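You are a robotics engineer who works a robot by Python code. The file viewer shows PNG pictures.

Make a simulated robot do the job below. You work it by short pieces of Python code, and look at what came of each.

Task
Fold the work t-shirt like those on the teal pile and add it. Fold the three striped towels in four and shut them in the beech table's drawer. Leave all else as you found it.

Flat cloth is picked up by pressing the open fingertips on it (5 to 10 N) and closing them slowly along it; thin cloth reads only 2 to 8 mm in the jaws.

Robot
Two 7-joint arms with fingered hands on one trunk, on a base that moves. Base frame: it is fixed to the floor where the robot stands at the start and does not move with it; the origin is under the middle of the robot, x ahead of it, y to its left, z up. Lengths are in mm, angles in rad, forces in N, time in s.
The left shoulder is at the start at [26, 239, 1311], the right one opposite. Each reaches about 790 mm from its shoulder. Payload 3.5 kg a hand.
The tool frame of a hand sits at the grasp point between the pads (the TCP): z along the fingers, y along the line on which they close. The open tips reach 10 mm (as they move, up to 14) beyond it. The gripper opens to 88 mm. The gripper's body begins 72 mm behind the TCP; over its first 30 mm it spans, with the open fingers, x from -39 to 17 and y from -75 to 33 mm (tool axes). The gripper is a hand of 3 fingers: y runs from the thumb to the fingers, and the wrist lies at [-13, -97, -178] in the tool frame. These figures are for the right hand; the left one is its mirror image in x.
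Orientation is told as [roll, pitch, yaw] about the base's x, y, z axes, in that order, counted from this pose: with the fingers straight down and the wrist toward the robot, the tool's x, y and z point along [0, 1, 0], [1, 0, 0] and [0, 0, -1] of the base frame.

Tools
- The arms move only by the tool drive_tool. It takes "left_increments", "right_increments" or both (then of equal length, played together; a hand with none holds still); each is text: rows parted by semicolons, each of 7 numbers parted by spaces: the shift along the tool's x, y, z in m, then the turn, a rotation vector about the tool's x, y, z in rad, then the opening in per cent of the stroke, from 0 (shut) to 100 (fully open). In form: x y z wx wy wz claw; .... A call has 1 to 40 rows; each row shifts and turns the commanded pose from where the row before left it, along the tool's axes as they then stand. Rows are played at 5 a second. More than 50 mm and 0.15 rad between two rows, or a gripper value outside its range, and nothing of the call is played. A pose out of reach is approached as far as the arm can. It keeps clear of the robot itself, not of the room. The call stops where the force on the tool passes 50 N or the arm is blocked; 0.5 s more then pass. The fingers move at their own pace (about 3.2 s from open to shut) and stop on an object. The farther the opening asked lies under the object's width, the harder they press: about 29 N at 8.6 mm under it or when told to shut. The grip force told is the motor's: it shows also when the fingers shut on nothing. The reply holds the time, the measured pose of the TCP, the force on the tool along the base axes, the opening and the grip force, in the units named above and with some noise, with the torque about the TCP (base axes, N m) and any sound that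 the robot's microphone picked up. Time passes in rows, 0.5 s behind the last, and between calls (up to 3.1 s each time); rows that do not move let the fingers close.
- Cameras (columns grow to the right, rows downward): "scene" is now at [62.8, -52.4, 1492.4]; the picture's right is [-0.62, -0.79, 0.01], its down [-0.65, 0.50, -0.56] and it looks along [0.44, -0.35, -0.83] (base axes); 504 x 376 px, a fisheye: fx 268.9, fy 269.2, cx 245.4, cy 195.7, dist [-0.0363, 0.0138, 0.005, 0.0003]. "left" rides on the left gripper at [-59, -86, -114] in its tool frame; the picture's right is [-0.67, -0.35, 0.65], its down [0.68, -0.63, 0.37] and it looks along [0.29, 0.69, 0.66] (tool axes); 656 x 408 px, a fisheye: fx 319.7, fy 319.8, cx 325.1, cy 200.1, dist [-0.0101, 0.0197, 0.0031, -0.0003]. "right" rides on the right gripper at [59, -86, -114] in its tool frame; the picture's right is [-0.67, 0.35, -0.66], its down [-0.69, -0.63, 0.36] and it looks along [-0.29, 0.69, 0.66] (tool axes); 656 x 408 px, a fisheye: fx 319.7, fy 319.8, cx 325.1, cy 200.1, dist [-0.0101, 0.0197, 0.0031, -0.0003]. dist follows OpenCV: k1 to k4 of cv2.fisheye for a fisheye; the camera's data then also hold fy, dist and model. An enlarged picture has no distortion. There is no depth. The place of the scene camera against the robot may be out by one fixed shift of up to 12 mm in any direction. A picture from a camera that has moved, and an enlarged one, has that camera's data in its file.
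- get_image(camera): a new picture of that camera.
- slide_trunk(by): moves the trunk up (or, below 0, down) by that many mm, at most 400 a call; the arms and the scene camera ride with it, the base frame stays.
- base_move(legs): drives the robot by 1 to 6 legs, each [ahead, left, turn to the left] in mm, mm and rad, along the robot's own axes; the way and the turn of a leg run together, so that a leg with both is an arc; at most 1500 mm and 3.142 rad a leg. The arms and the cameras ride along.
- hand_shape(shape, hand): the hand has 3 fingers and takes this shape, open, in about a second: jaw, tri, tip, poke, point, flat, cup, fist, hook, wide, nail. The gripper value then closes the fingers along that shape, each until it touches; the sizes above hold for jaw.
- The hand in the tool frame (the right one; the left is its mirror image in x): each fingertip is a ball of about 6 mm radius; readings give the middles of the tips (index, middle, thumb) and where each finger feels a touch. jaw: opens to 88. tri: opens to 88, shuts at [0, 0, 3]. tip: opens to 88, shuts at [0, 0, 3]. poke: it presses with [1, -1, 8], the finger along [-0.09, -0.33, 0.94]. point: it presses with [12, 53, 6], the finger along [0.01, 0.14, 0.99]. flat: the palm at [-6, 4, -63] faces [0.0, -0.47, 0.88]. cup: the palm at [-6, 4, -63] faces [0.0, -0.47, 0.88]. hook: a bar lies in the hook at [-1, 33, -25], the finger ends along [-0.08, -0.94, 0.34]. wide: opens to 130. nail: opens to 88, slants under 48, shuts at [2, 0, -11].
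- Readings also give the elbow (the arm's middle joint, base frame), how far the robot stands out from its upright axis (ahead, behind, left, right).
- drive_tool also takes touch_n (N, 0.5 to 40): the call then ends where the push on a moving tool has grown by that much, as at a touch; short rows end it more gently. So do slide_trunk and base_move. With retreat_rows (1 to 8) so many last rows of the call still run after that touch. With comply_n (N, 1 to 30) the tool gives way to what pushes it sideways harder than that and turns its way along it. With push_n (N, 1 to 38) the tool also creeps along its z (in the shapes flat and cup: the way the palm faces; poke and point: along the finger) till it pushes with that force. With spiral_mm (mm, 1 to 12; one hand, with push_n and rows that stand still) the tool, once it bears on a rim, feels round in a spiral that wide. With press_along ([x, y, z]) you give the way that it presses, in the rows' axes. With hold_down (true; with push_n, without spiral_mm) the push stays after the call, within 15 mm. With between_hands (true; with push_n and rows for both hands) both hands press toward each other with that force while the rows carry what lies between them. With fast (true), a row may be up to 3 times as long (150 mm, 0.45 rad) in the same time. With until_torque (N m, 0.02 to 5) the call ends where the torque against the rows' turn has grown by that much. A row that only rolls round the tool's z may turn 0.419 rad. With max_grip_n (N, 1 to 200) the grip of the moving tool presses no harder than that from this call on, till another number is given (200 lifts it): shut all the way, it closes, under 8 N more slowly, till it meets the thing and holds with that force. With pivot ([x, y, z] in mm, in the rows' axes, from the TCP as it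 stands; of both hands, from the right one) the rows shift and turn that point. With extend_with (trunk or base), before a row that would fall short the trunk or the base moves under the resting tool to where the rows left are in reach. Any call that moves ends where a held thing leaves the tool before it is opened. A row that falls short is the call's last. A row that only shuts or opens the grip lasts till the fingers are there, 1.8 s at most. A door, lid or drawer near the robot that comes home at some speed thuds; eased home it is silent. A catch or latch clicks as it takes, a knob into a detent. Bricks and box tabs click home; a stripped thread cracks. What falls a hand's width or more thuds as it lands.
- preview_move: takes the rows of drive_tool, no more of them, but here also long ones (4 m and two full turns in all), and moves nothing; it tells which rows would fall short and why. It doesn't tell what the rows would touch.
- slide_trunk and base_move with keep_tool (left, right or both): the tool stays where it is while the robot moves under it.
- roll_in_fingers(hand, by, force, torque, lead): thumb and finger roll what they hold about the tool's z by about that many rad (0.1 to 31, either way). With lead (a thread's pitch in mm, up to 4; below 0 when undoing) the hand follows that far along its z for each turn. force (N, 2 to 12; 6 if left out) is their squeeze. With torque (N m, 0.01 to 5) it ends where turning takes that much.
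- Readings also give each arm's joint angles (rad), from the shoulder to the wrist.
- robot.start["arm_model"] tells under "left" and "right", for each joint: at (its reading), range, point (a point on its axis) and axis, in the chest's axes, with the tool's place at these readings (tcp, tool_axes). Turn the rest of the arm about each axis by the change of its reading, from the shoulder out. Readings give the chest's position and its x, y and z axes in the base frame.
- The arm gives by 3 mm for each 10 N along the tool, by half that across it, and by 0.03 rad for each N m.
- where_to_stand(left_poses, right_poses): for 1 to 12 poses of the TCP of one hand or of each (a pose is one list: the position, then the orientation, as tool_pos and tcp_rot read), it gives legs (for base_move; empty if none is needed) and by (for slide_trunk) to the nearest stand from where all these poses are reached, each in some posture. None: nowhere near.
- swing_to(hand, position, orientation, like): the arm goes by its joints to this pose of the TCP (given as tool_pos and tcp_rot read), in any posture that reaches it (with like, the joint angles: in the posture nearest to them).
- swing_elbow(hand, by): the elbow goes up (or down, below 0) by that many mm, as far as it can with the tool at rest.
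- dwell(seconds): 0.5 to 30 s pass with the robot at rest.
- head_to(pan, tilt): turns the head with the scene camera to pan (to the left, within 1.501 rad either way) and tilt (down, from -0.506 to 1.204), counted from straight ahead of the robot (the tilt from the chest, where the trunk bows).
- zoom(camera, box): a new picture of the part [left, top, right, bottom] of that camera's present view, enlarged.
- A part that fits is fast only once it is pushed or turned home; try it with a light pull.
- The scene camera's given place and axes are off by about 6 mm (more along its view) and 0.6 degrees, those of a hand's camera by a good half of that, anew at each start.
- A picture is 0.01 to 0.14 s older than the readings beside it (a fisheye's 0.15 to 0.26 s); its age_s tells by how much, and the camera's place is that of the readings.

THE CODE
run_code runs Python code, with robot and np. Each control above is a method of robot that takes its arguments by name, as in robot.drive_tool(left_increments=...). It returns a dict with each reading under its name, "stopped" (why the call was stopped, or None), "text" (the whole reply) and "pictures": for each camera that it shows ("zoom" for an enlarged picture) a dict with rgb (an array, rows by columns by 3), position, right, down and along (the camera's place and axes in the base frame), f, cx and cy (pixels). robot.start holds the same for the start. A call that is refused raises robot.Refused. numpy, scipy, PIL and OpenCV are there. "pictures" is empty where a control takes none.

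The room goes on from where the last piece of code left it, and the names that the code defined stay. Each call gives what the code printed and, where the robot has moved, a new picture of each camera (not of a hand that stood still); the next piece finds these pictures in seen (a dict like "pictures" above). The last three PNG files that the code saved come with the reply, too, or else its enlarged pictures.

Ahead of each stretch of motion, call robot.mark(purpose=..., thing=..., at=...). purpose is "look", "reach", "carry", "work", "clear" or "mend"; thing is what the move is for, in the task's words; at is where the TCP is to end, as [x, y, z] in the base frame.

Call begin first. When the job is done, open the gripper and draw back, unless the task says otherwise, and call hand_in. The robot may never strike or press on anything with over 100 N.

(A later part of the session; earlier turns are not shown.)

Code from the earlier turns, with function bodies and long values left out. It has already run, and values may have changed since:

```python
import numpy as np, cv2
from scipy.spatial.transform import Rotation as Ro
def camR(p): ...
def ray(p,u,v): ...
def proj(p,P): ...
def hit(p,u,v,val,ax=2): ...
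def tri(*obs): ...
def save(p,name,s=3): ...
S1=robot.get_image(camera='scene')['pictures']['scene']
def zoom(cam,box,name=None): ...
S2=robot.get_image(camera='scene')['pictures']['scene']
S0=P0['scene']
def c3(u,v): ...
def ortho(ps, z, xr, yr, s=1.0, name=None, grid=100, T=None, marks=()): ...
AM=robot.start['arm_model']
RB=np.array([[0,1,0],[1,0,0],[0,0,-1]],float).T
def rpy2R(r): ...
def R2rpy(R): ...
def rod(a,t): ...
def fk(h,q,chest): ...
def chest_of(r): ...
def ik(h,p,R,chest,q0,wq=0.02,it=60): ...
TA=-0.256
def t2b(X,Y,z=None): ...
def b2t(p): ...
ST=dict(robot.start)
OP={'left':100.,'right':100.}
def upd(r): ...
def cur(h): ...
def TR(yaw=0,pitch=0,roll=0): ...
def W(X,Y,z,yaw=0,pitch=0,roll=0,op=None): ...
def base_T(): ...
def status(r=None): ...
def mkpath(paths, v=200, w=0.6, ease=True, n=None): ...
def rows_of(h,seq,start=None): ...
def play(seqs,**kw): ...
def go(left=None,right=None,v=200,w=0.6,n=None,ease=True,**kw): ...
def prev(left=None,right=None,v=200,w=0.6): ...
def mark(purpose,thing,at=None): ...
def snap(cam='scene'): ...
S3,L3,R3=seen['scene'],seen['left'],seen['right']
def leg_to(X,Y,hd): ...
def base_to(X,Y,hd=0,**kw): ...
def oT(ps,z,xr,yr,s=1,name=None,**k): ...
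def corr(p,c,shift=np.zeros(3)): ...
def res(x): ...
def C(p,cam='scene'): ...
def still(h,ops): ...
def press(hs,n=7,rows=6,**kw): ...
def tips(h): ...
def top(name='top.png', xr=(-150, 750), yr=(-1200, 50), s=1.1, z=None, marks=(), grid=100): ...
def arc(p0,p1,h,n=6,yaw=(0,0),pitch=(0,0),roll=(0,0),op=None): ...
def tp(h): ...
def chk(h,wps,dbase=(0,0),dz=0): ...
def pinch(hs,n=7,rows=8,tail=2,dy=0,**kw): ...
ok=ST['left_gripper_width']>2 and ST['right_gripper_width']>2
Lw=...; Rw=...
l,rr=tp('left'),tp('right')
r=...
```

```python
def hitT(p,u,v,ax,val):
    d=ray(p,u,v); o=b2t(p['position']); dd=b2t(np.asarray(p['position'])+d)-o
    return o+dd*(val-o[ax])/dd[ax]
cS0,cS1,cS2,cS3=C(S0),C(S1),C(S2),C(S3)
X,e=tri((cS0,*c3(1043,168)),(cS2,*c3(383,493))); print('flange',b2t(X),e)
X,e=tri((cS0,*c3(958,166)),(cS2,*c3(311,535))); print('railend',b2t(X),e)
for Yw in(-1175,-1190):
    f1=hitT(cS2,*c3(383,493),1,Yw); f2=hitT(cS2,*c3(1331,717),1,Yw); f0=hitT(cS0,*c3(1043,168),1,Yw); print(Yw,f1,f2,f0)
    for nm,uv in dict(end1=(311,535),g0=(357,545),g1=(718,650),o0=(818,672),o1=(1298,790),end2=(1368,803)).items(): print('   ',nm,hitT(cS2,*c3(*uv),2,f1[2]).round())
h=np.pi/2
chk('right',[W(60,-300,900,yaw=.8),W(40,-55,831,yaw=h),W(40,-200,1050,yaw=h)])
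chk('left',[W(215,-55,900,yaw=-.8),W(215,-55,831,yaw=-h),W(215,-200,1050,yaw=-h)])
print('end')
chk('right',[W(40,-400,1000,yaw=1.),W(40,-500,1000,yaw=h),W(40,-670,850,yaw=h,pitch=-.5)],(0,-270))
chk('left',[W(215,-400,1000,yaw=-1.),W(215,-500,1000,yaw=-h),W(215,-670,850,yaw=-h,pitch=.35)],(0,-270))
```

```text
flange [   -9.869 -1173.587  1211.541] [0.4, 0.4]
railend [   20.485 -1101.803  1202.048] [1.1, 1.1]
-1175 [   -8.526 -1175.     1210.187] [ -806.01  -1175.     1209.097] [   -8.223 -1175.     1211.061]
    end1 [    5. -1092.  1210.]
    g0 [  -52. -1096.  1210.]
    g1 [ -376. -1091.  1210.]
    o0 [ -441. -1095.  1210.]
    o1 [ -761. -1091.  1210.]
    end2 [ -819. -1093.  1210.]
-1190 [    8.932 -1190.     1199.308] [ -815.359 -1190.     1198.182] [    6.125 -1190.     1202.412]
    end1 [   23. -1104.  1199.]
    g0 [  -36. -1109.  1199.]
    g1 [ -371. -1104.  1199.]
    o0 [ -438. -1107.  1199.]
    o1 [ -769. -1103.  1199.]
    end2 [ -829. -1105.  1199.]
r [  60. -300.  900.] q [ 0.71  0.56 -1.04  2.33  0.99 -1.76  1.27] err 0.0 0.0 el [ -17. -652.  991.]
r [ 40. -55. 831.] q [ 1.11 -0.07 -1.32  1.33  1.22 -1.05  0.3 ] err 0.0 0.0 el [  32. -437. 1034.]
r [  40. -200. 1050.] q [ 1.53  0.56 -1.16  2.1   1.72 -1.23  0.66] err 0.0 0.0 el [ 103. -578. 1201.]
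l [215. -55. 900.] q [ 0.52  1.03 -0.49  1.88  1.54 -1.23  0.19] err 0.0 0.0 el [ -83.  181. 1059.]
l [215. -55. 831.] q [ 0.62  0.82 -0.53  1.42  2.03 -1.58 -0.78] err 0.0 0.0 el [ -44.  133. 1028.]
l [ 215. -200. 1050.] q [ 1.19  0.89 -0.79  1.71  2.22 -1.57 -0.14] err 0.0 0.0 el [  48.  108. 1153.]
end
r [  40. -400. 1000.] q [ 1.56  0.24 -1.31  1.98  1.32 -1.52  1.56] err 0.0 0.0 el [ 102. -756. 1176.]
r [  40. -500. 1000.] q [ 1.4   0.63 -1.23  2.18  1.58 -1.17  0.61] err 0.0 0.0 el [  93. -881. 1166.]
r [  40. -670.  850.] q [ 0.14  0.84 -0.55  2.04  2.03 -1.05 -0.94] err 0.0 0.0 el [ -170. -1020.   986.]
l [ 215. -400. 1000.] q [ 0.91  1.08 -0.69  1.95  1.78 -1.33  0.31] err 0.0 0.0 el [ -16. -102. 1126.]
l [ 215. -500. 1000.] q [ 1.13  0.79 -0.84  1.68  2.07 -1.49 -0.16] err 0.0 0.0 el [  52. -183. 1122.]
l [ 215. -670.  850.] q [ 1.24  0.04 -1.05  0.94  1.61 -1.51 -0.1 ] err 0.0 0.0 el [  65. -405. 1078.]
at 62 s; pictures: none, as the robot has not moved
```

```python
h=np.pi/2
Lw=[W(205,-25,925,yaw=-0.7,op=40),W(220,-54,890,yaw=-1.4,op=40),W(220,-55,865,yaw=-h,op=40),W(220,-55,842,yaw=-h,op=40)]
Rw=[W(75,-270,935,yaw=0.7,op=40),W(42,-65,890,yaw=1.4,op=40),W(40,-50,865,yaw=h,op=40),W(40,-50,840,yaw=h,op=40)]
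prev(Lw,Rw,v=200)
mark('reach','work t-shirt',t2b(40,-50,833))
r=go(Lw,Rw,v=200); status(r)
if not r['stopped']:
    r=press(['left','right'],7,8); status(r); print(tips('left'),tips('right'))
```

```text
15 rows: every row is in reach
left fingertips at the last pose, as now bent (base frame): [[890.0, 336.0, 840.0], [903.0, 332.0, 840.0], [907.0, 382.0, 840.0]]
right fingertips at the last pose, as now bent (base frame): [[729.0, 433.0, 838.0], [743.0, 429.0, 838.0], [722.0, 384.0, 839.0]]
  > left joints allow a turn about the tool's z of: [3.316, -1.571]
  > right joints allow a turn about the tool's z of: [0.873, -0.698]
L T [218.6 -54.3 843. ] rpy [ 0.    0.   -1.57] F [0.3, 1.4, 1.3] w 34.9 g 0.0 q [ 0.55  0.57 -0.16  1.43  1.91 -1.99 -0.61] el [-52.  85. 983.]
R T [ 39.2 -49.4 840.3] rpy [0.   0.   1.57] F [-1.5, -0.8, -0.7] w 35.8 g 0.1 q [ 1.18 -0.07 -1.36  1.34  1.24 -1.01  0.35] el [  40. -434. 1052.]
t 65.8 base [-256.551 -296.629    0.004] chest [-256. -297. 1199.] bow 0.09 trunk [-274.0, 181.0] out [550.0, 260.0, 450.0, 310.0]
  > left joints allow a turn about the tool's z of: [3.316, -1.571]
  > right joints allow a turn about the tool's z of: [0.873, -0.698]
L T [218.8 -55.1 835.5] rpy [ 0.    0.   -1.57] F [-0.2, 1.6, 2.9] w 34.9 g 0.1 q [ 0.55  0.56 -0.16  1.4   1.89 -1.97 -0.64] el [-53.  81. 981.]
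R T [ 39.1 -49.1 834. ] rpy [ 0.   -0.01  1.57] F [-1.6, -1.8, 6.7] w 33.2 g 0.0 q [ 1.17 -0.08 -1.37  1.32  1.23 -0.99  0.33] el [  38. -433. 1049.]
t 67.9 base [-256.551 -296.629    0.004] chest [-257. -298. 1199.] bow 0.09 trunk [-274.0, 181.0] out [550.0, 260.0, 450.0, 310.0]
[[213.1 -78.  833. ]
 [227.6 -78.9 833. ]
 [219.3 -30.3 832.8]] [[ 34.8 -27.  830.7]
 [ 48.4 -26.  830.8]
 [ 38.8 -73.1 831.2]]
at 68 s; pictures: scene, right, left
```

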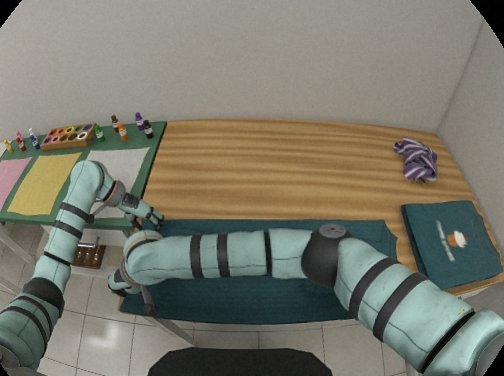

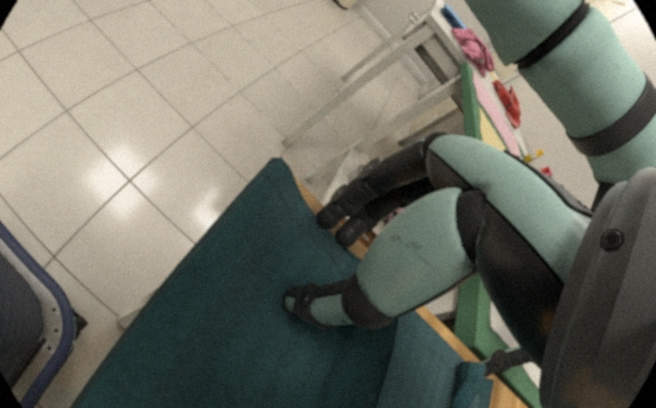

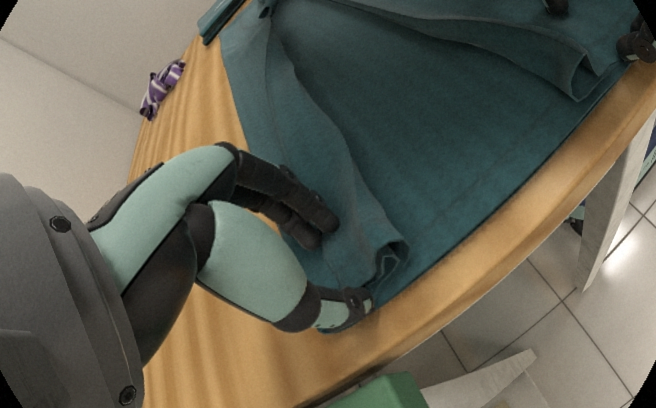

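```python
r=press(['left','right'],8,4)
r=pinch(['left','right'],8,8,2); status(r)
if ST['left_gripper_width']>2 and ST['right_gripper_width']>2:
    l,rr=tp('left'),tp('right')
    mark('work','work t-shirt',t2b(40,-670,855))
    Lw=[W(l[0],-62,870,yaw=-h),W(l[0],-90,935,yaw=-h),W(l[0],-170,1000,yaw=-h)]
    Rw=[W(rr[0],-56,870,yaw=h),W(rr[0],-84,935,yaw=h),W(rr[0],-164,1000,yaw=h)]
    r=go(Lw,Rw,v=130); status(r)
```

```text
> left joints allow a turn about the tool's z of: [3.316, -1.571]
  > right joints allow a turn about the tool's z of: [0.873, -0.698]
L T [218.6 -55.8 833.1] rpy [ 0.    0.   -1.58] F [-1.3, 1.0, 9.6] w 6.0 g 28.3 q [ 0.55  0.56 -0.16  1.39  1.89 -1.97 -0.66] el [-52.  79. 981.]
R T [ 37.6 -49.1 833.3] rpy [ 0.   -0.01  1.57] F [-1.7, -0.2, 9.0] w 5.5 g 28.3 q [ 1.17 -0.08 -1.37  1.31  1.24 -0.99  0.32] el [  37. -433. 1048.]
t 72.9 base [-256.551 -296.629    0.004] chest [-258. -298. 1199.] bow 0.09 trunk [-274.0, 181.0] out [550.0, 260.0, 450.0, 310.0]
  > left joints allow a turn about the tool's z of: [1.047, -2.094]
  > right joints allow a turn about the tool's z of: [1.571, -1.745]
L T [ 219.4 -168.8  996.4] rpy [-0.    0.   -1.57] F [0.0, 2.1, -1.4] w 5.3 g 28.9 q [ 0.86  0.63 -0.36  1.68  2.09 -2.01 -0.05] el [  19.   74. 1048.]
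R T [  39.9 -163.2  996.6] rpy [0.   0.01 1.57] F [-1.1, -0.8, -3.0] w 5.0 g 29.4 q [ 1.45  0.39 -1.24  1.98  1.56 -1.22  0.66] el [ 101. -542. 1160.]
t 75.6 base [-256.551 -296.629    0.004] chest [-256. -297. 1198.] bow 0.09 trunk [-274.0, 181.0] out [540.0, 260.0, 450.0, 320.0]
at 76 s; pictures: scene, right, left
```

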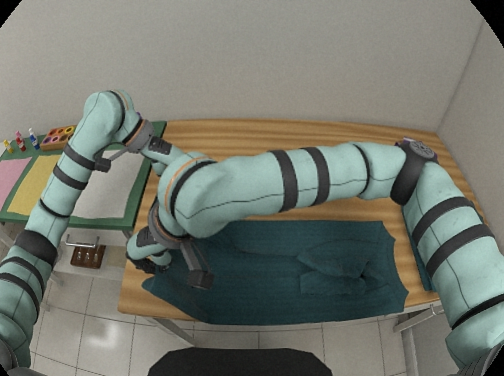

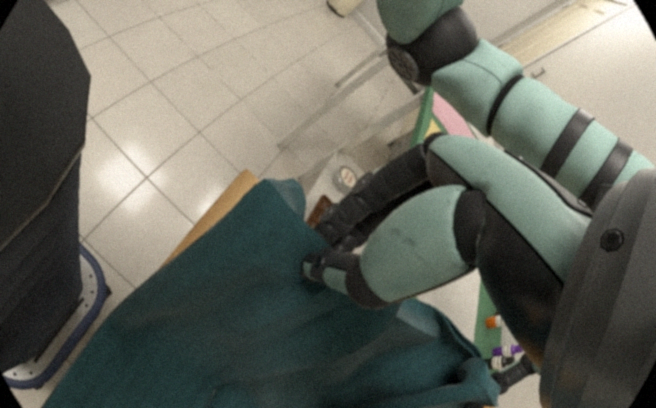

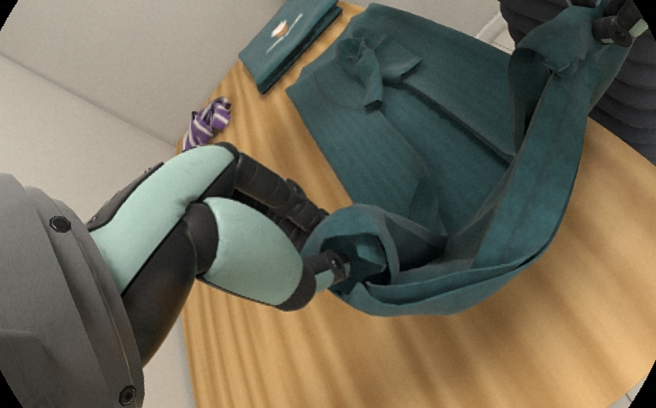

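```python
_=zoom('left',[280,0,656,340],'z1.png'); _=zoom('right',[100,150,520,408],'z2.png')
_=top(xr=(-100,400),yr=(-1150,50),s=1.25)
```

```text
at 76 s; pictures: z1.png, z2.png, top.png
```

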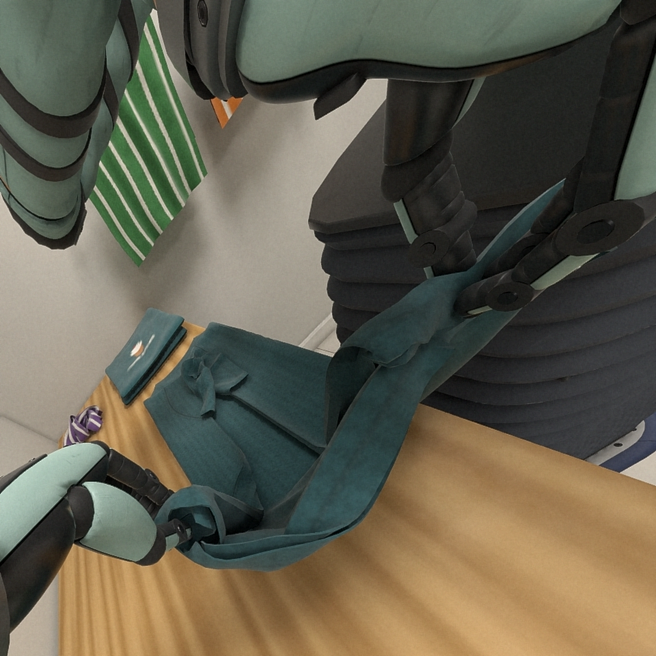

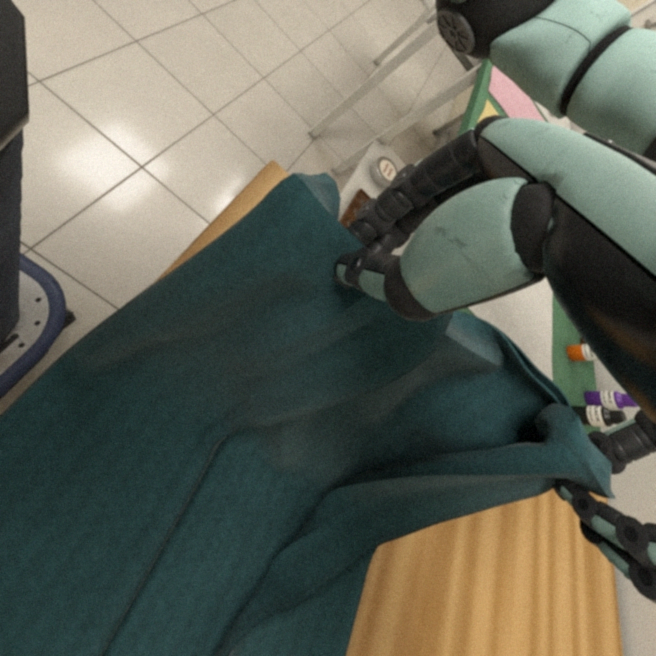

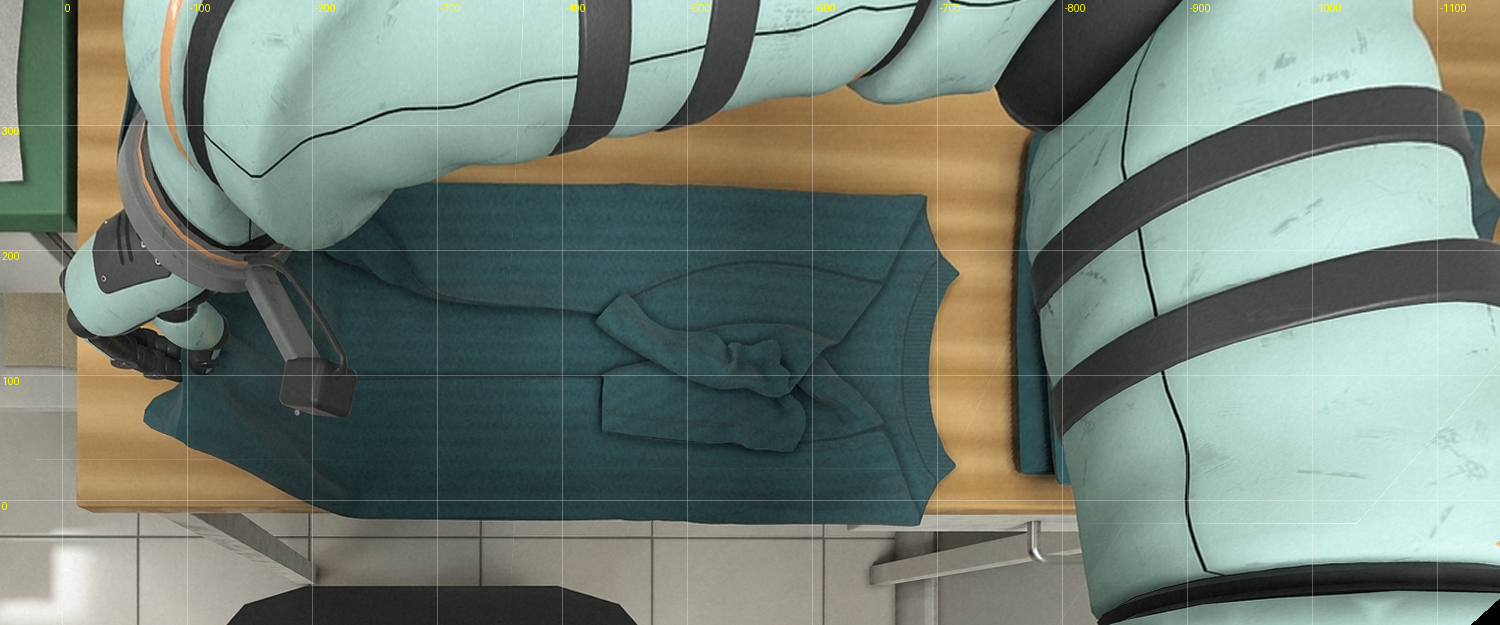

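```python
r=base_to(-256,-515,0); status(r)
if not r['stopped']:
    Lw=[W(219,-490,975,yaw=-h,pitch=.05),W(219,-590,920,yaw=-h,pitch=.15),W(218,-644,868,yaw=-h,pitch=.25)]
    Rw=[W(32,-485,975,yaw=h,pitch=-.15),W(32,-585,920,yaw=h,pitch=-.35),W(32,-640,868,yaw=h,pitch=-.5)]
    prev(Lw,Rw,v=130)
```

```text
L T [ 220.3 -389.7  996.4] rpy [-0.    0.   -1.57] F [0.8, 1.1, -0.9] w 5.3 g 28.8 q [ 0.86  0.63 -0.36  1.68  2.09 -2.01 -0.05] el [  21. -145. 1048.]
R T [  40.8 -383.3  996.5] rpy [0.   0.01 1.57] F [-1.7, -1.5, -1.6] w 5.0 g 28.9 q [ 1.45  0.39 -1.24  1.98  1.56 -1.22  0.66] el [ 100. -761. 1160.]
t 78.2 base [-256.694 -516.842    0.   ] chest [-255. -516. 1198.] bow 0.09 trunk [-274.0, 180.0] out [540.0, 260.0, 450.0, 320.0]
13 rows: every row is in reach
left fingertips at the last pose, as now bent (base frame): [[745.0, -217.0, 863.0], [758.0, -221.0, 864.0], [751.0, -208.0, 868.0]]
right fingertips at the last pose, as now bent (base frame): [[570.0, -151.0, 869.0], [581.0, -154.0, 869.0], [569.0, -165.0, 864.0]]
at 78 s; pictures: scene, right, left
```

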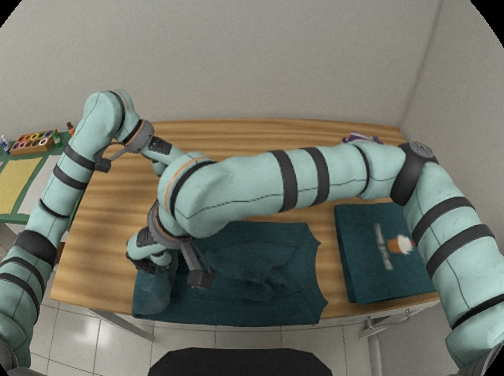

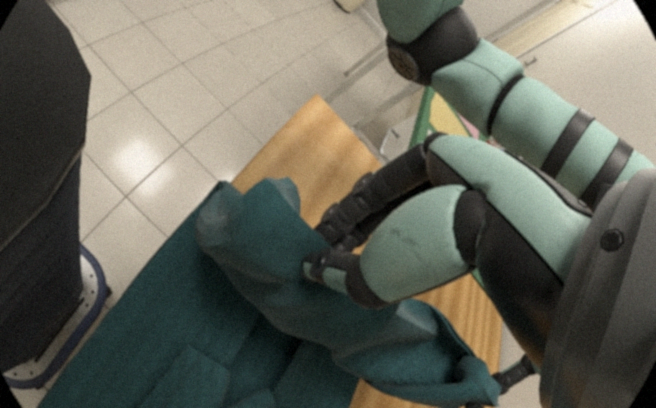

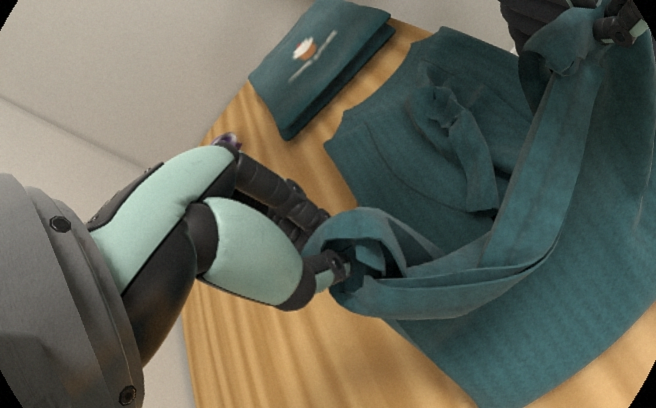

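```python
r=go(Lw,Rw,v=130); status(r)
_=top(xr=(-100,400),yr=(-1150,-200),s=1.5)
```

```text
> left joints allow a turn about the tool's z of: [0.349, -1.571]
  > right joints allow a turn about the tool's z of: [0.349, -3.84]
L T [ 217.1 -642.9  867.8] rpy [-0.    0.25 -1.57] F [-0.3, 0.6, 0.0] w 3.5 g 29.0 q [ 1.18 -0.01 -0.87  0.96  1.51 -1.56 -0.13] el [  55. -361. 1066.]
R T [  30.7 -639.   867.7] rpy [ 0.   -0.5   1.57] F [-2.3, 0.4, 0.9] w 2.1 g 29.1 q [ 0.37  1.18 -0.9   2.12  2.28 -0.67 -1.23] el [ -130. -1019.  1072.]
t 82.6 base [-256.72  -516.745    0.   ] chest [-256. -518. 1198.] bow 0.09 trunk [-274.0, 180.0] out [540.0, 260.0, 310.0, 580.0]
at 83 s; pictures: scene, right, left, top.png
```

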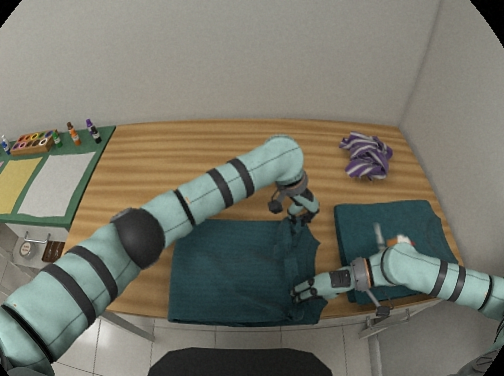

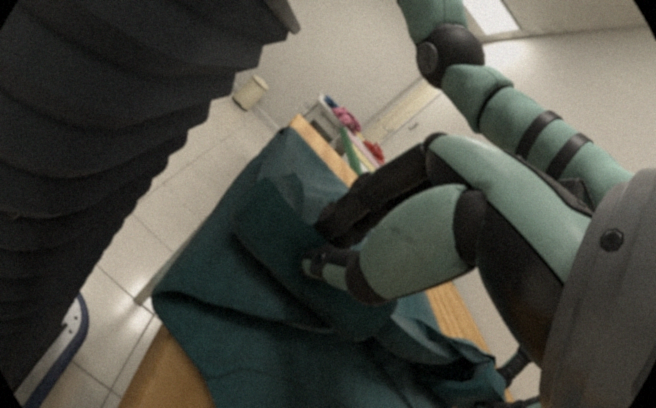

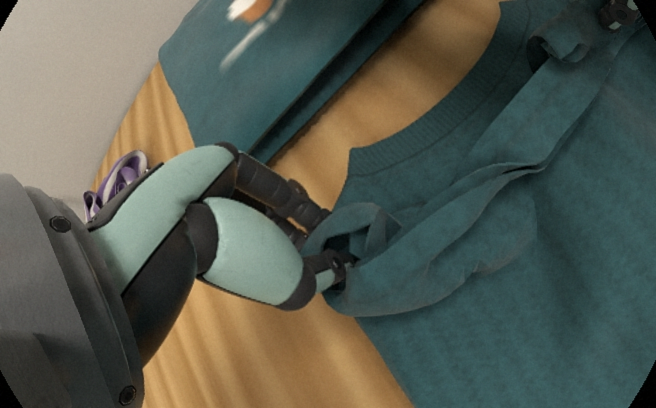

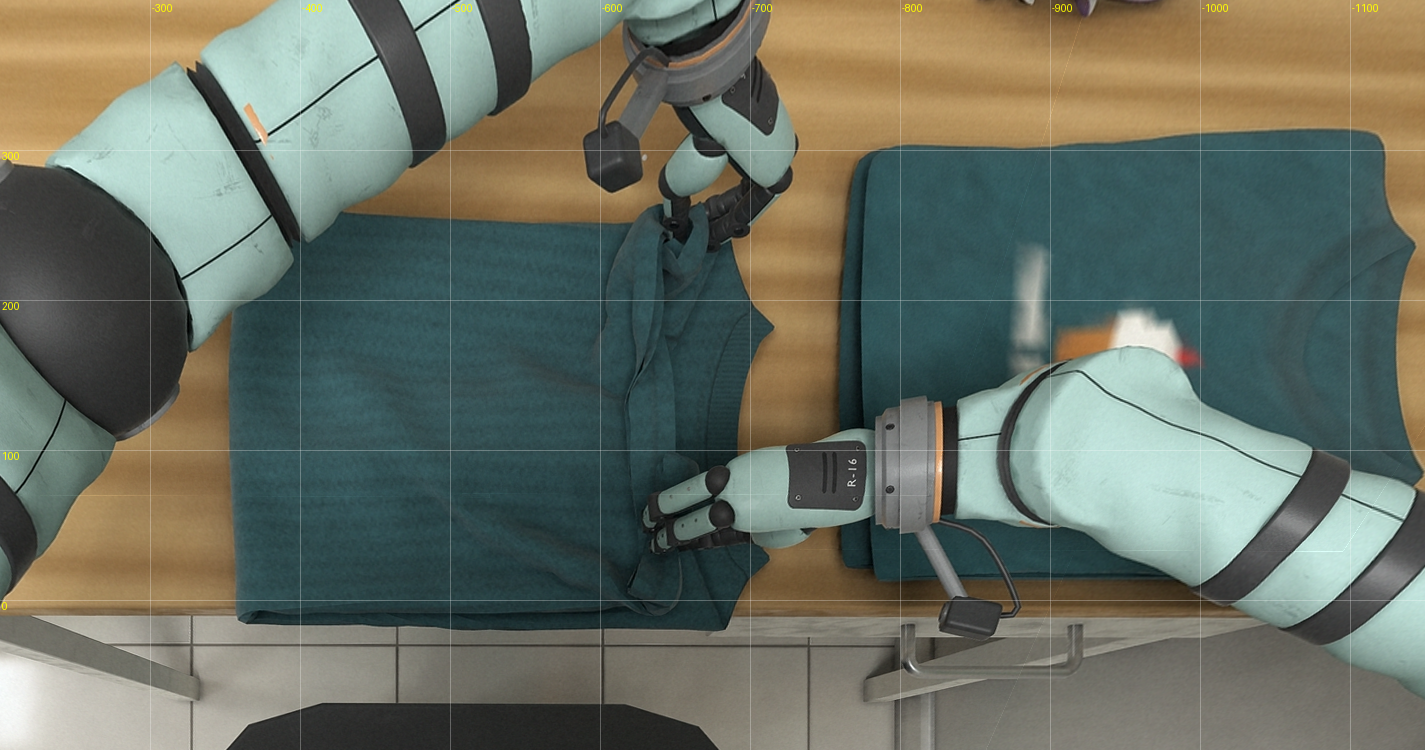

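```python
mark('clear','work t-shirt',t2b(40,-640,915))
r=upd(robot.swing_elbow(hand='right',by=-70)); status(r)
r=go(left=[W(217,-646,856,yaw=-h,pitch=.25,op=35)],right=[W(27,-642,857,yaw=h,pitch=-.5,op=35)],n=6)
Lw=[W(217,-668,860,yaw=-h+.1,pitch=.2,op=45),W(205,-660,900,yaw=-1.2,pitch=.1,op=45),W(130,-470,915,yaw=-0.4,op=25),W(70,-410,905,yaw=0,op=14)]
Rw=[W(27,-664,863,yaw=h-.15,pitch=-.45,op=45),W(32,-668,900,yaw=1.1,pitch=-.3,op=45),W(55,-660,915,yaw=0.4,pitch=-.05,op=25),W(70,-650,905,yaw=0,op=14)]
prev(Lw,Rw,v=170)
r=go(Lw,Rw,v=170); status(r)
_=top(xr=(-100,400),yr=(-1150,-200),s=1.5)
```

```text
L T [ 216.8 -642.8  868.1] rpy [-0.    0.25 -1.57] F [-0.3, 0.2, 0.3] w 2.7 g 29.1 q [ 1.18 -0.01 -0.86  0.96  1.51 -1.56 -0.13] el [  55. -362. 1066.]
R T [  30.6 -639.3  867.6] rpy [ 0.   -0.5   1.57] F [-2.5, 0.3, -0.2] w 2.1 g 28.8 q [ 0.12  0.94 -0.52  2.11  2.09 -1.02 -0.95] el [-179. -991. 1008.]
t 83.7 base [-256.72  -516.745    0.   ] chest [-257. -518. 1199.] bow 0.09 trunk [-274.0, 180.0] out [540.0, 260.0, 310.0, 550.0]
16 rows: right hand would fall short: row 8, 9, 10, 11, 12, 13, 14, 15 (row 8: joint 4 at its end (1 is at the shoulder); short by 4.0 mm and 0.105 rad; another posture of the arm reaches the last pose; with extend_with the robot looks for a place from which the rows are in reach)
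left fingertips at the last pose, as now bent (base frame): [[686.0, 41.0, 901.0], [689.0, 54.0, 901.0], [646.0, 56.0, 902.0]]
right fingertips at the last pose, as now bent (base frame): [[628.0, -181.0, 902.0], [624.0, -196.0, 902.0], [586.0, -176.0, 903.0]]
  > right hand out of reach, approached as far as the arm can: row 8 (row 8: joint 4 at its end (1 is at the shoulder); short by 4.0 mm and 0.105 rad)
  > left joints allow a turn about the tool's z of: [2.094, -1.396]
  > right joints allow a turn about the tool's z of: [0.0, -4.189]
L T [ 178.8 -595.9  910. ] rpy [ 0.01  0.06 -0.85] F [0.3, 0.4, -1.6] w 29.8 g 0.0 q [ 1.06  0.36 -1.04  1.74  1.16 -1.52  1.02] el [  59. -247. 1050.]
R T [  36.7 -668.6  905.6] rpy [ 0.02 -0.24  0.93] F [-0.9, 0.1, -2.2] w 33.0 g 0.0 q [-0.16  0.6  -0.16  2.52  1.3  -1.42  0.1 ] el [-262. -923.  947.]
t 87.5 base [-256.72  -516.745    0.   ] chest [-256. -518. 1198.] bow 0.09 trunk [-274.0, 180.0] out [480.0, 260.0, 330.0, 480.0]
at 87 s; pictures: scene, right, left, top.png
```

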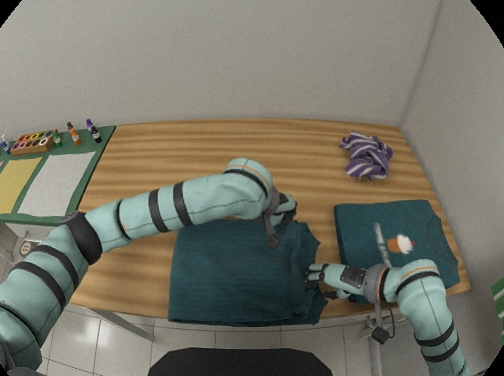

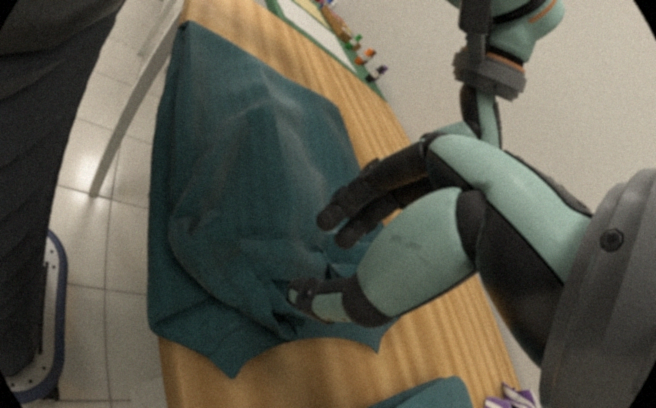

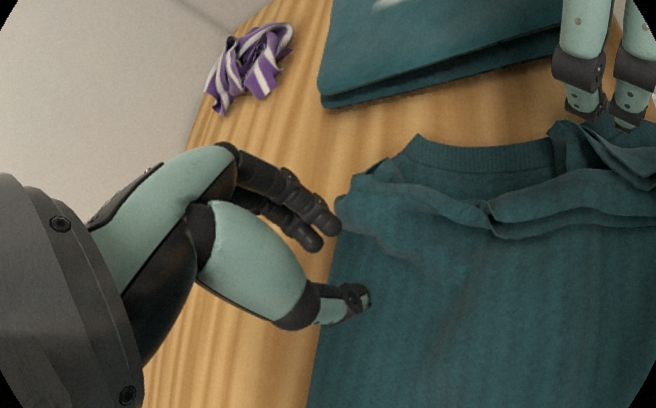

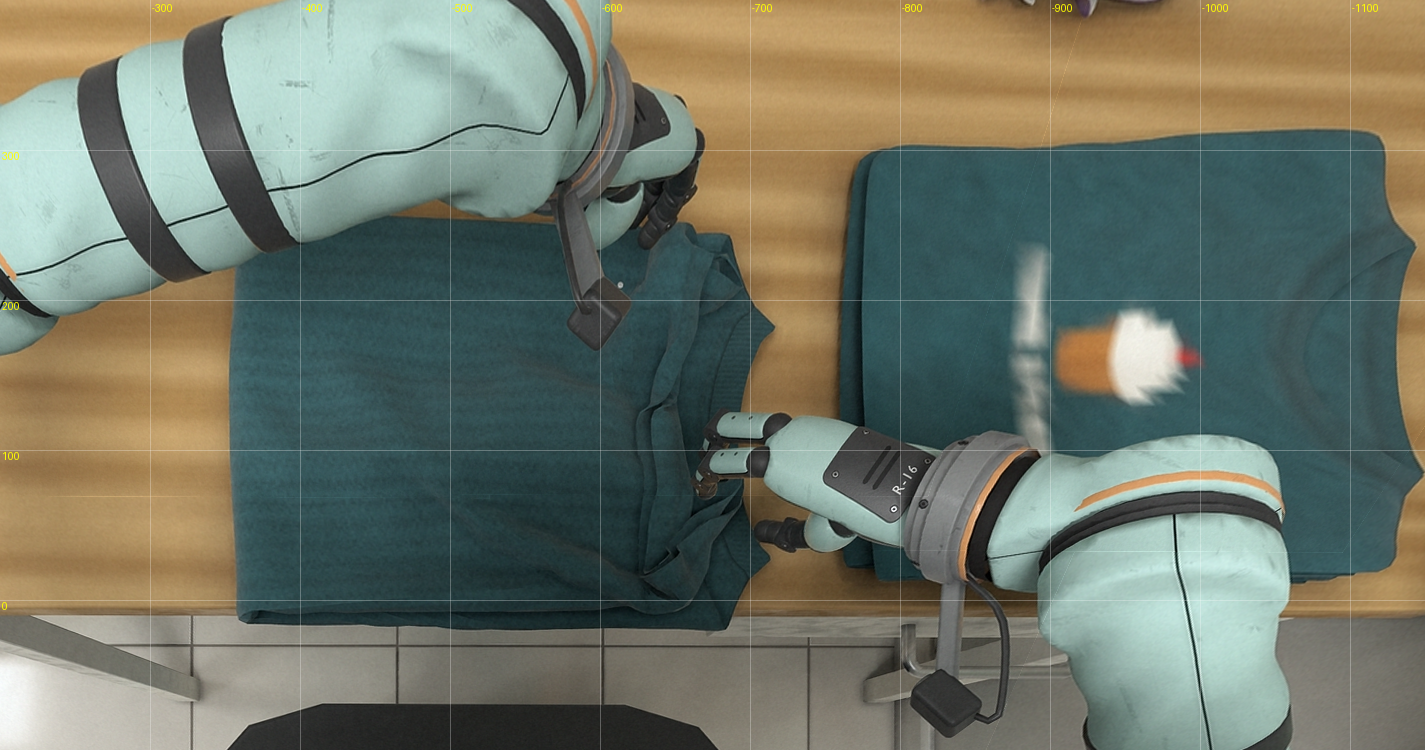

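```python
_=zoom('left',[330,60,656,330],'z1.png'); _=zoom('right',[130,10,430,400],'z2.png'); _=zoom('scene',[250,205,340,335],'z3.png')
```

```text
at 87 s; pictures: z1.png, z2.png, z3.png
```

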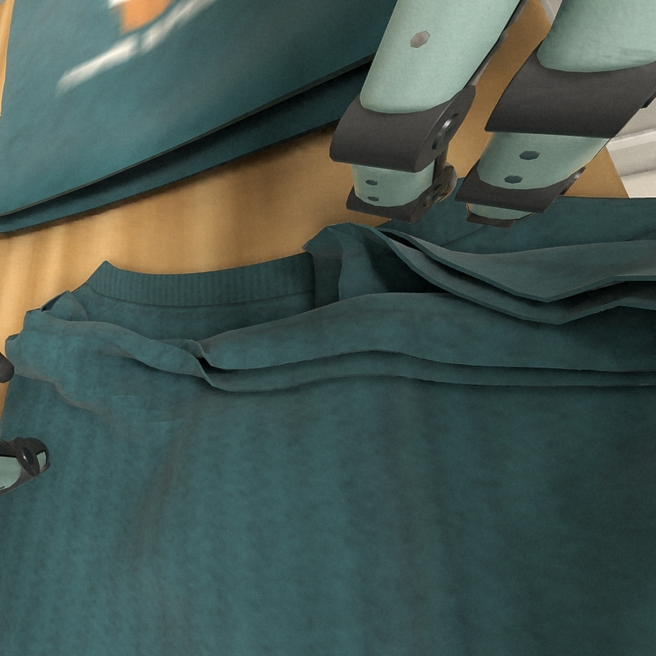

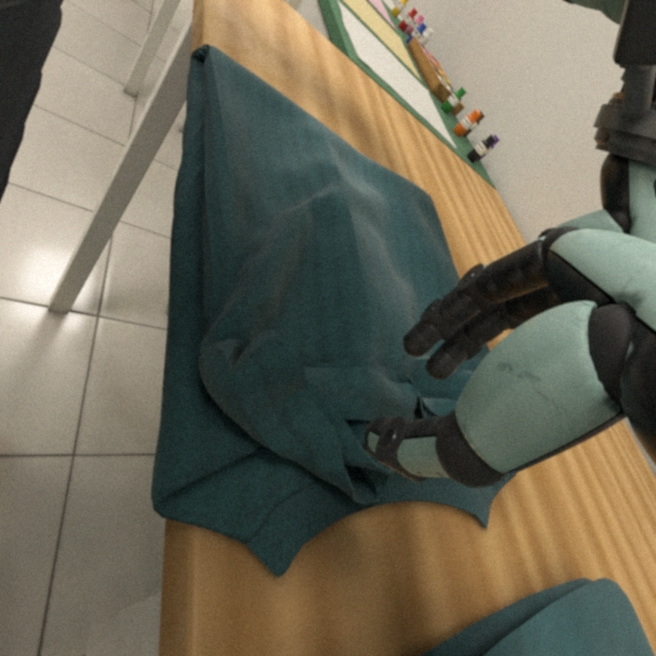

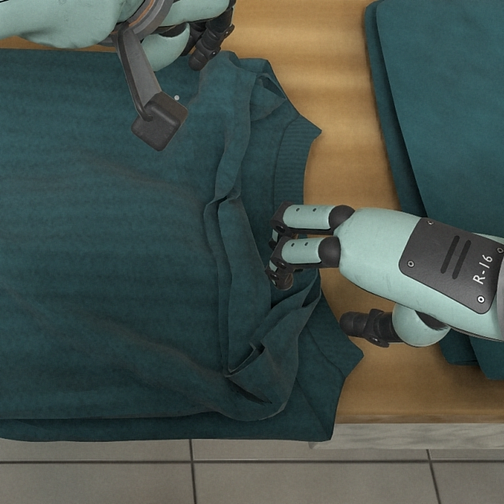

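```python
def chest_at(X,Y,hd,zc=1199):
    bow=np.interp(zc,[1199,1307,1380],[0.088,0.016,0.0]); off=np.interp(zc,[1199,1307,1380],[0,-22,-28])
    Cc=Ro.from_euler('yz',[bow,TA+hd]).as_matrix()
    return Cc,t2b(X+off*np.cos(hd),Y+off*np.sin(hd),zc)
Q0=np.array([0.4,0.6,-0.45,1.8,0.8,-1.5,1.0])
def chk2(h,wps,base,zc=1199,q=None):
    q=Q0 if q is None else q
    for p,R,_ in wps:
        q,ep,er,pts=ik(h,p,R,chest_at(*base,zc),q); print(' ',h[0],b2t(p).round(),'q',q.round(2),'err',round(ep,1),round(er,2),'el',b2t(pts[3]).round(),'wr',b2t(pts[5]).round())
    return q
h=np.pi/2
for base in [(-290,-620,0.7),(-290,-560,0.9)]:
    print('pick',base)
    chk2('left',[W(18,-388,838,yaw=h),W(18,-400,1050,yaw=h,pitch=-.3)],base); chk2('right',[W(218,-388,838,yaw=h),W(218,-400,1050,yaw=h,pitch=-.3)],base)
for base in [(-270,-600,-0.9),(-270,-560,-1.0),(-270,-660,-0.8)]:
    print('land',base)
    chk2('left',[W(255,-1105,1220,yaw=-h,pitch=-.8),W(255,-950,1050,yaw=-h,pitch=-.5),W(255,-795,872,yaw=-h,pitch=-.5)],base,1290)
    chk2('right',[W(55,-1105,1220,yaw=-h+.3,pitch=-.8),W(55,-950,1050,yaw=-h+.3,pitch=-.5),W(55,-795,872,yaw=-h+.3,pitch=-.5)],base,1290)
```

```text
pick (-290, -620, 0.7)
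  l [  18. -388.  838.] q [ 0.28 -0.38 -0.61  1.55 -0.06 -2.36  2.21] err 27.5 0.06 el [-280. -468.  931.] wr [  -1. -472. 1000.]
  l [  18. -400. 1050.] q [ 0.52 -0.38 -0.63  1.73 -0.26 -2.84  2.09] err 112.4 0.33 el [-233. -440.  954.] wr [   3. -477. 1114.]
  r [ 218. -388.  838.] q [ 0.74  0.7  -0.7   1.5   1.39 -1.13  0.06] err 0.0 0.0 el [ 150. -761. 1026.] wr [ 231. -485. 1016.]
  r [ 218. -400. 1050.] q [ 0.85  1.04 -0.54  1.88  1.66 -1.08  0.23] err 0.0 0.0 el [ 190. -819. 1115.] wr [ 231. -545. 1191.]
pick (-290, -560, 0.9)
  l [  18. -388.  838.] q [ 0.31 -0.38 -0.88  1.34  0.08 -2.43  2.4 ] err 88.3 0.17 el [-304. -411.  935.] wr [ -20. -445.  960.]
  l [  18. -400. 1050.] q [ 0.28 -0.38 -0.96  1.58 -0.38 -2.75  2.05] err 187.8 0.51 el [-309. -418.  933.] wr [ -40. -464. 1024.]
  r [ 218. -388.  838.] q [ 0.36  1.12 -0.56  1.84  1.4  -0.93  0.13] err 0.0 0.0 el [ 183. -764. 1067.] wr [ 231. -485. 1016.]
  r [ 218. -400. 1050.] q [ 0.14  1.44  0.02  2.14  1.8  -0.87  0.13] err 0.0 0.0 el [ 183. -827. 1159.] wr [ 231. -545. 1191.]
land (-270, -600, -0.9)
  l [  255. -1105.  1220.] q [ 1.08  0.44 -0.31  1.04  1.47 -0.69 -0.38] err 0.0 0.0 el [ 163. -656. 1190.] wr [ 268. -910. 1274.]
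  l [ 255. -950. 1050.] q [ 0.6   0.71 -0.38  1.51  1.41 -0.8  -0.16] err 0.0 0.0 el [ 180. -510. 1114.] wr [ 268. -780. 1160.]
  l [ 255. -795.  872.] q [ 0.09  0.45  0.04  1.43  1.72 -0.94 -0.96] err 0.0 0.0 el [  67. -424. 1022.] wr [ 268. -625.  982.]
  r [   55. -1105.  1220.] q [ 0.89 -0.01 -0.47  1.64 -0.2  -1.79  1.4 ] err 0.0 0.0 el [-249. -925. 1108.] wr [ -15. -922. 1274.]
  r [  55. -950. 1050.] q [ 0.5  -0.28 -0.71  1.6  -0.32 -1.94  1.64] err 0.0 0.0 el [-270. -804. 1043.] wr [  -7. -791. 1160.]
  r [  55. -795.  872.] q [ 0.28 -0.38 -1.06  0.96 -0.56 -1.85  2.25] err 45.3 0.08 el [-290. -735. 1031.] wr [ -24. -660.  954.]
land (-270, -560, -1.0)
  l [  255. -1105.  1220.] q [ 1.09  0.46 -0.25  0.96  1.44 -0.68 -0.41] err 0.0 0.0 el [ 163. -654. 1195.] wr [ 268. -910. 1274.]
  l [ 255. -950. 1050.] q [ 0.58  0.73 -0.34  1.48  1.36 -0.79 -0.11] err 0.0 0.0 el [ 190. -507. 1115.] wr [ 268. -780. 1160.]
  l [ 255. -795.  872.] q [ 0.07  0.48  0.05  1.44  1.68 -0.85 -0.93] err 0.0 0.0 el [  84. -408. 1024.] wr [ 268. -625.  982.]
  r [   55. -1105.  1220.] q [ 1.02  0.04 -0.54  1.44 -0.11 -1.67  1.48] err 0.0 0.0 el [-269. -906. 1142.] wr [ -15. -922. 1274.]
  r [  55. -950. 1050.] q [ 0.64 -0.23 -0.73  1.49 -0.19 -1.87  1.66] err 0.0 0.0 el [-277. -795. 1060.] wr [  -7. -791. 1160.]
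  r [  55. -795.  872.] q [ 0.35 -0.38 -1.07  0.94 -0.54 -1.74  2.17] err 35.2 0.06 el [-293. -705. 1036.] wr [ -20. -655.  962.]
land (-270, -660, -0.8)
  l [  255. -1105.  1220.] q [ 1.03  0.47 -0.38  1.2   1.5  -0.71 -0.3 ] err 0.0 0.0 el [ 170. -658. 1178.] wr [ 268. -910. 1274.]
  l [ 255. -950. 1050.] q [ 0.57  0.73 -0.4   1.59  1.5  -0.83 -0.21] err 0.0 0.0 el [ 168. -515. 1112.] wr [ 268. -780. 1160.]
  l [ 255. -795.  872.] q [ 0.08  0.44  0.07  1.44  1.79 -1.08 -0.99] err 0.0 0.0 el [  42. -450. 1020.] wr [ 268. -625.  982.]
  r [   55. -1105.  1220.] q [ 0.76 -0.1  -0.46  1.81 -0.34 -1.91  1.34] err 0.0 0.0 el [-225. -945. 1080.] wr [ -15. -922. 1274.]
  r [  55. -950. 1050.] q [ 0.35 -0.36 -0.76  1.66 -0.48 -2.01  1.66] err 0.0 0.0 el [-264. -820. 1034.] wr [  -7. -791. 1160.]
  r [  55. -795.  872.] q [ 0.22 -0.38 -1.09  0.91 -0.52 -2.01  2.4 ] err 84.2 0.14 el [-287. -788. 1027.] wr [ -37. -683.  929.]
at 87 s; pictures: none, as the robot has not moved
```

```python
def WT(X,Y,z,yaw=0,tx=0,ty=0,op=None):
    # yaw first, then tilt about the table's X (tx) and Y (ty)
    R=Ro.from_euler('z',TA).as_matrix()@Ro.from_rotvec([tx,ty,0]).as_matrix()@Ro.from_euler('z',yaw).as_matrix()@RB
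    return (t2b(X,Y,z),R,op)
def marg(h,wps,base,zc):
    q=Q0; m=9; rg=np.array(AM[h]['range']); els=[]
    for p,R,_ in wps:
        q,ep,er,pts=ik(h,p,R,chest_at(*base,zc),q,it=40)
        mm=np.minimum(q-rg[:,0],rg[:,1]-q); mm[3]=min(mm[3],q[3]-0.5)
        m=min(m,mm.min()-ep/50-er*3); els.append(b2t(pts[3]))
    return round(m,2),np.array(els)
for base in [(-290,-560,0.3),(-290,-620,0.4),(-290,-620,0.6),(-330,-600,0.5),(-290,-660,0.6)]:
  for yl,yr in[(0.9,2.0),(1.15,1.8)]:
    a=marg('left',[WT(18,-388,838,yl)],base,1230); b=marg('right',[WT(218,-388,838,yr)],base,1230)
    print('pick',base,yl,yr,a[0],b[0],b[1].round())
for base in [(-270,-600,-0.9),(-270,-560,-0.9),(-270,-600,-0.7),(-270,-640,-0.6),(-300,-560,-1.1)]:
  for yl,yr in[(-2.0,-0.9),(-1.9,-0.7)]:
    a=marg('left',[WT(255,-1105,1220,yl,-.8),WT(255,-950,1050,yl,-.5),WT(255,-795,872,yl,-.4)],base,1290)
    b=marg('right',[WT(55,-1105,1220,yr,-.8),WT(55,-950,1050,yr,-.5),WT(55,-795,872,yr,-.4)],base,1290)
    print('land',base,yl,yr,a[0],b[0],b[1][:,1].round())
```

```text
pick (-290, -560, 0.3) 0.9 2.0 0.23 0.11 [[  62. -658. 1080.]]
pick (-290, -560, 0.3) 1.15 1.8 0.09 0.34 [[  62. -690. 1062.]]
pick (-290, -620, 0.4) 0.9 2.0 0.33 -0.14 [[  68. -654. 1105.]]
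pick (-290, -620, 0.4) 1.15 1.8 0.18 0.21 [[  72. -696. 1073.]]
pick (-290, -620, 0.6) 0.9 2.0 0.3 0.48 [[ 112. -708. 1052.]]
pick (-290, -620, 0.6) 1.15 1.8 0.16 0.62 [[ 114. -729. 1047.]]
pick (-330, -600, 0.5) 0.9 2.0 0.26 -0.02 [[  57. -649. 1092.]]
pick (-330, -600, 0.5) 1.15 1.8 0.12 0.26 [[  58. -685. 1067.]]
pick (-290, -660, 0.6) 0.9 2.0 0.38 0.24 [[ 101. -697. 1068.]]
pick (-290, -660, 0.6) 1.15 1.8 0.23 0.42 [[ 106. -723. 1057.]]
land (-270, -600, -0.9) -2.0 -0.9 0.22 0.04 [-972. -846. -743.]
land (-270, -600, -0.9) -1.9 -0.7 0.32 0.13 [-999. -883. -769.]
land (-270, -560, -0.9) -2.0 -0.9 -0.41 0.12 [-953. -838. -731.]
land (-270, -560, -0.9) -1.9 -0.7 -28.44 0.21 [-977. -876. -758.]
land (-270, -600, -0.7) -2.0 -0.9 -0.73 0.11 [-968. -832. -751.]
land (-270, -600, -0.7) -1.9 -0.7 -0.6 0.2 [-999. -861. -776.]
land (-270, -640, -0.6) -2.0 -0.9 -0.6 0.06 [-970. -838. -771.]
land (-270, -640, -0.6) -1.9 -0.7 -0.43 0.14 [-994. -859. -793.]
land (-300, -560, -1.1) -2.0 -0.9 0.17 -1.23 [-923. -854. -749.]
land (-300, -560, -1.1) -1.9 -0.7 0.27 0.02 [-938. -883. -748.]
at 87 s; pictures: none, as the robot has not moved
```

```python
def gop(left=None,right=None,v=200,w=0.6,**kw):
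    # go only if the preview finds every row in reach
    paths={h:x for h,x in(('left',left),('right',right)) if x}
    seqs=mkpath(paths,v,w,n=kw.get('n')); N=len(next(iter(seqs.values())))
    s2=seqs if N<=40 else {h:[s[i] for i in np.linspace(0,N-1,40).round().astype(int)] for h,s in seqs.items()}
    t=robot.preview_move(**{h+'_increments':'; '.join(rows_of(h,s)) for h,s in s2.items()})['text']
    if 'every row is in reach' not in t:
        print('NOT MOVED:',N,t); raise RuntimeError('short')
    kw.pop('n',None); r=play(seqs,**kw)
    if r.get('stopped'): status(r); raise RuntimeError('stopped')
    return r
mark('reach','work t-shirt',t2b(218,-391,840))
r=base_to(-290,-630,0.6); status(r)
Lw=[WT(60,-410,900,0.5,op=50),WT(22,-393,880,1.1,op=50),WT(22,-393,860,1.1,op=50)]
Rw=[WT(150,-480,915,1.7,op=50),WT(216,-393,885,1.9,op=50),WT(218,-391,862,1.9,op=50)]
r=gop(Lw,Rw,v=170); status(r)
```

```text
L T [ 117.6 -456.7  909.5] rpy [ 0.01  0.06 -0.28] F [0.6, -0.9, -0.1] w 30.0 g 0.1 q [ 1.06  0.36 -1.04  1.74  1.16 -1.52  1.01] el [-174. -232. 1050.]
R T [  36.7 -595.   905.5] rpy [ 0.02 -0.24  1.51] F [-1.5, -1.1, -1.9] w 33.2 g 0.0 q [-0.16  0.6  -0.17  2.52  1.3  -1.42  0.1 ] el [ -74. -973.  947.]
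t 89.6 base [-287.184 -629.018    0.572] chest [-291. -628. 1198.] bow 0.09 trunk [-274.0, 181.0] out [480.0, 250.0, 330.0, 480.0]
  > left joints allow a turn about the tool's z of: [6.109, -0.175]
  > right joints allow a turn about the tool's z of: [1.571, -0.698]
L T [  22.5 -394.   859.9] rpy [ 0.  -0.   1.1] F [-1.6, 0.9, 1.3] w 42.8 g 0.1 q [ 0.52  0.08 -0.86  1.9   0.88 -2.74  2.53] el [-261. -338.  928.]
R T [ 217.8 -392.3  862.3] rpy [-0.  -0.   1.9] F [0.4, -0.9, -0.4] w 42.6 g 0.0 q [ 0.86  0.35 -0.43  1.2   1.57 -1.57 -0.39] el [ 105. -723. 1012.]
t 93.6 base [-287.184 -629.018    0.572] chest [-290. -629. 1198.] bow 0.09 trunk [-274.0, 181.0] out [600.0, 250.0, 310.0, 370.0]
at 94 s; pictures: scene, right, left
```

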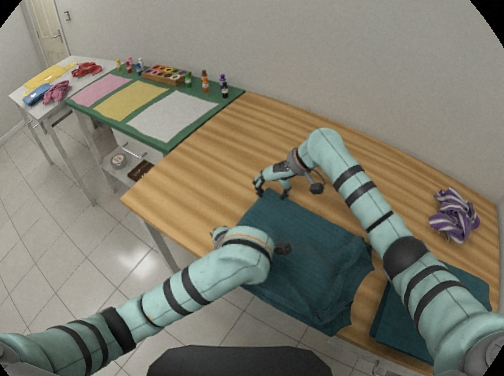

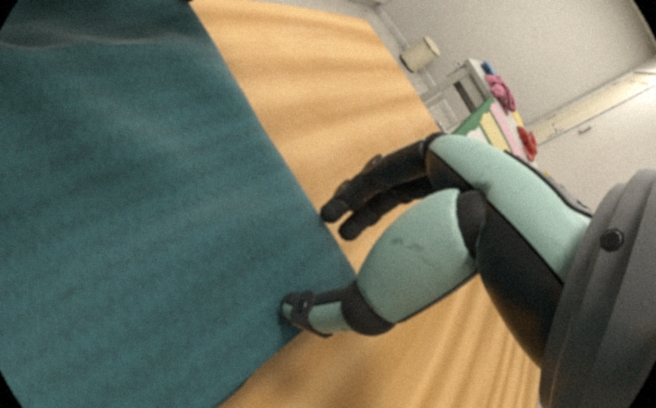

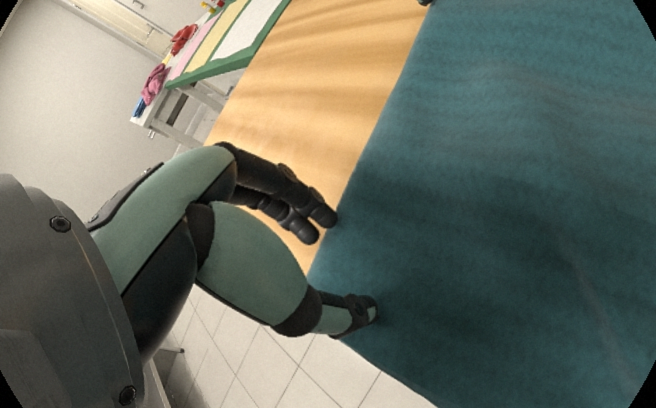

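```python
cl,cr=C(seen['left'],'left'),C(seen['right'],'right')
for z in (830,838):
    print(z,[hitT(cl,*uv,2,z).round() for uv in[(309,277),(340,200),(385,100),(430,10)]],[hitT(cr,*uv,2,z).round() for uv in[(356,277),(320,215),(250,100),(192,5)]])
    print('  sides',[hitT(cl,*uv,2,z).round() for uv in[(345,345),(435,405)]],[hitT(cr,*uv,2,z).round() for uv in[(300,335),(220,403)]])
print(tips('left'),tips('right'))
```

```text
830 [array([  -1., -351.,  830.]), array([  53., -346.,  830.]), array([ 131., -343.,  830.]), array([ 225., -346.,  830.])] [array([ 257., -344.,  830.]), array([ 209., -342.,  830.]), array([ 118., -343.,  830.]), array([  21., -345.,  830.])]
  sides [array([ -21., -400.,  830.]), array([ -18., -461.,  830.])] [array([ 256., -406.,  830.]), array([ 253., -464.,  830.])]
838 [array([   1., -359.,  838.]), array([  52., -354.,  838.]), array([ 125., -352.,  838.]), array([ 214., -355.,  838.])] [array([ 254., -352.,  838.]), array([ 208., -350.,  838.]), array([ 122., -351.,  838.]), array([  31., -353.,  838.])]
  sides [array([ -18., -405.,  838.]), array([ -15., -463.,  838.])] [array([ 253., -410.,  838.]), array([ 249., -466.,  838.])]
[[  39.2 -372.2  855.8]
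 [  27.1 -364.6  855.8]
 [   9.5 -420.2  856.8]] [[ 203.9 -367.7  859.1]
 [ 218.1 -363.   859.2]
 [ 227.7 -418.6  860.6]]
at 94 s; pictures: none, as the robot has not moved
```

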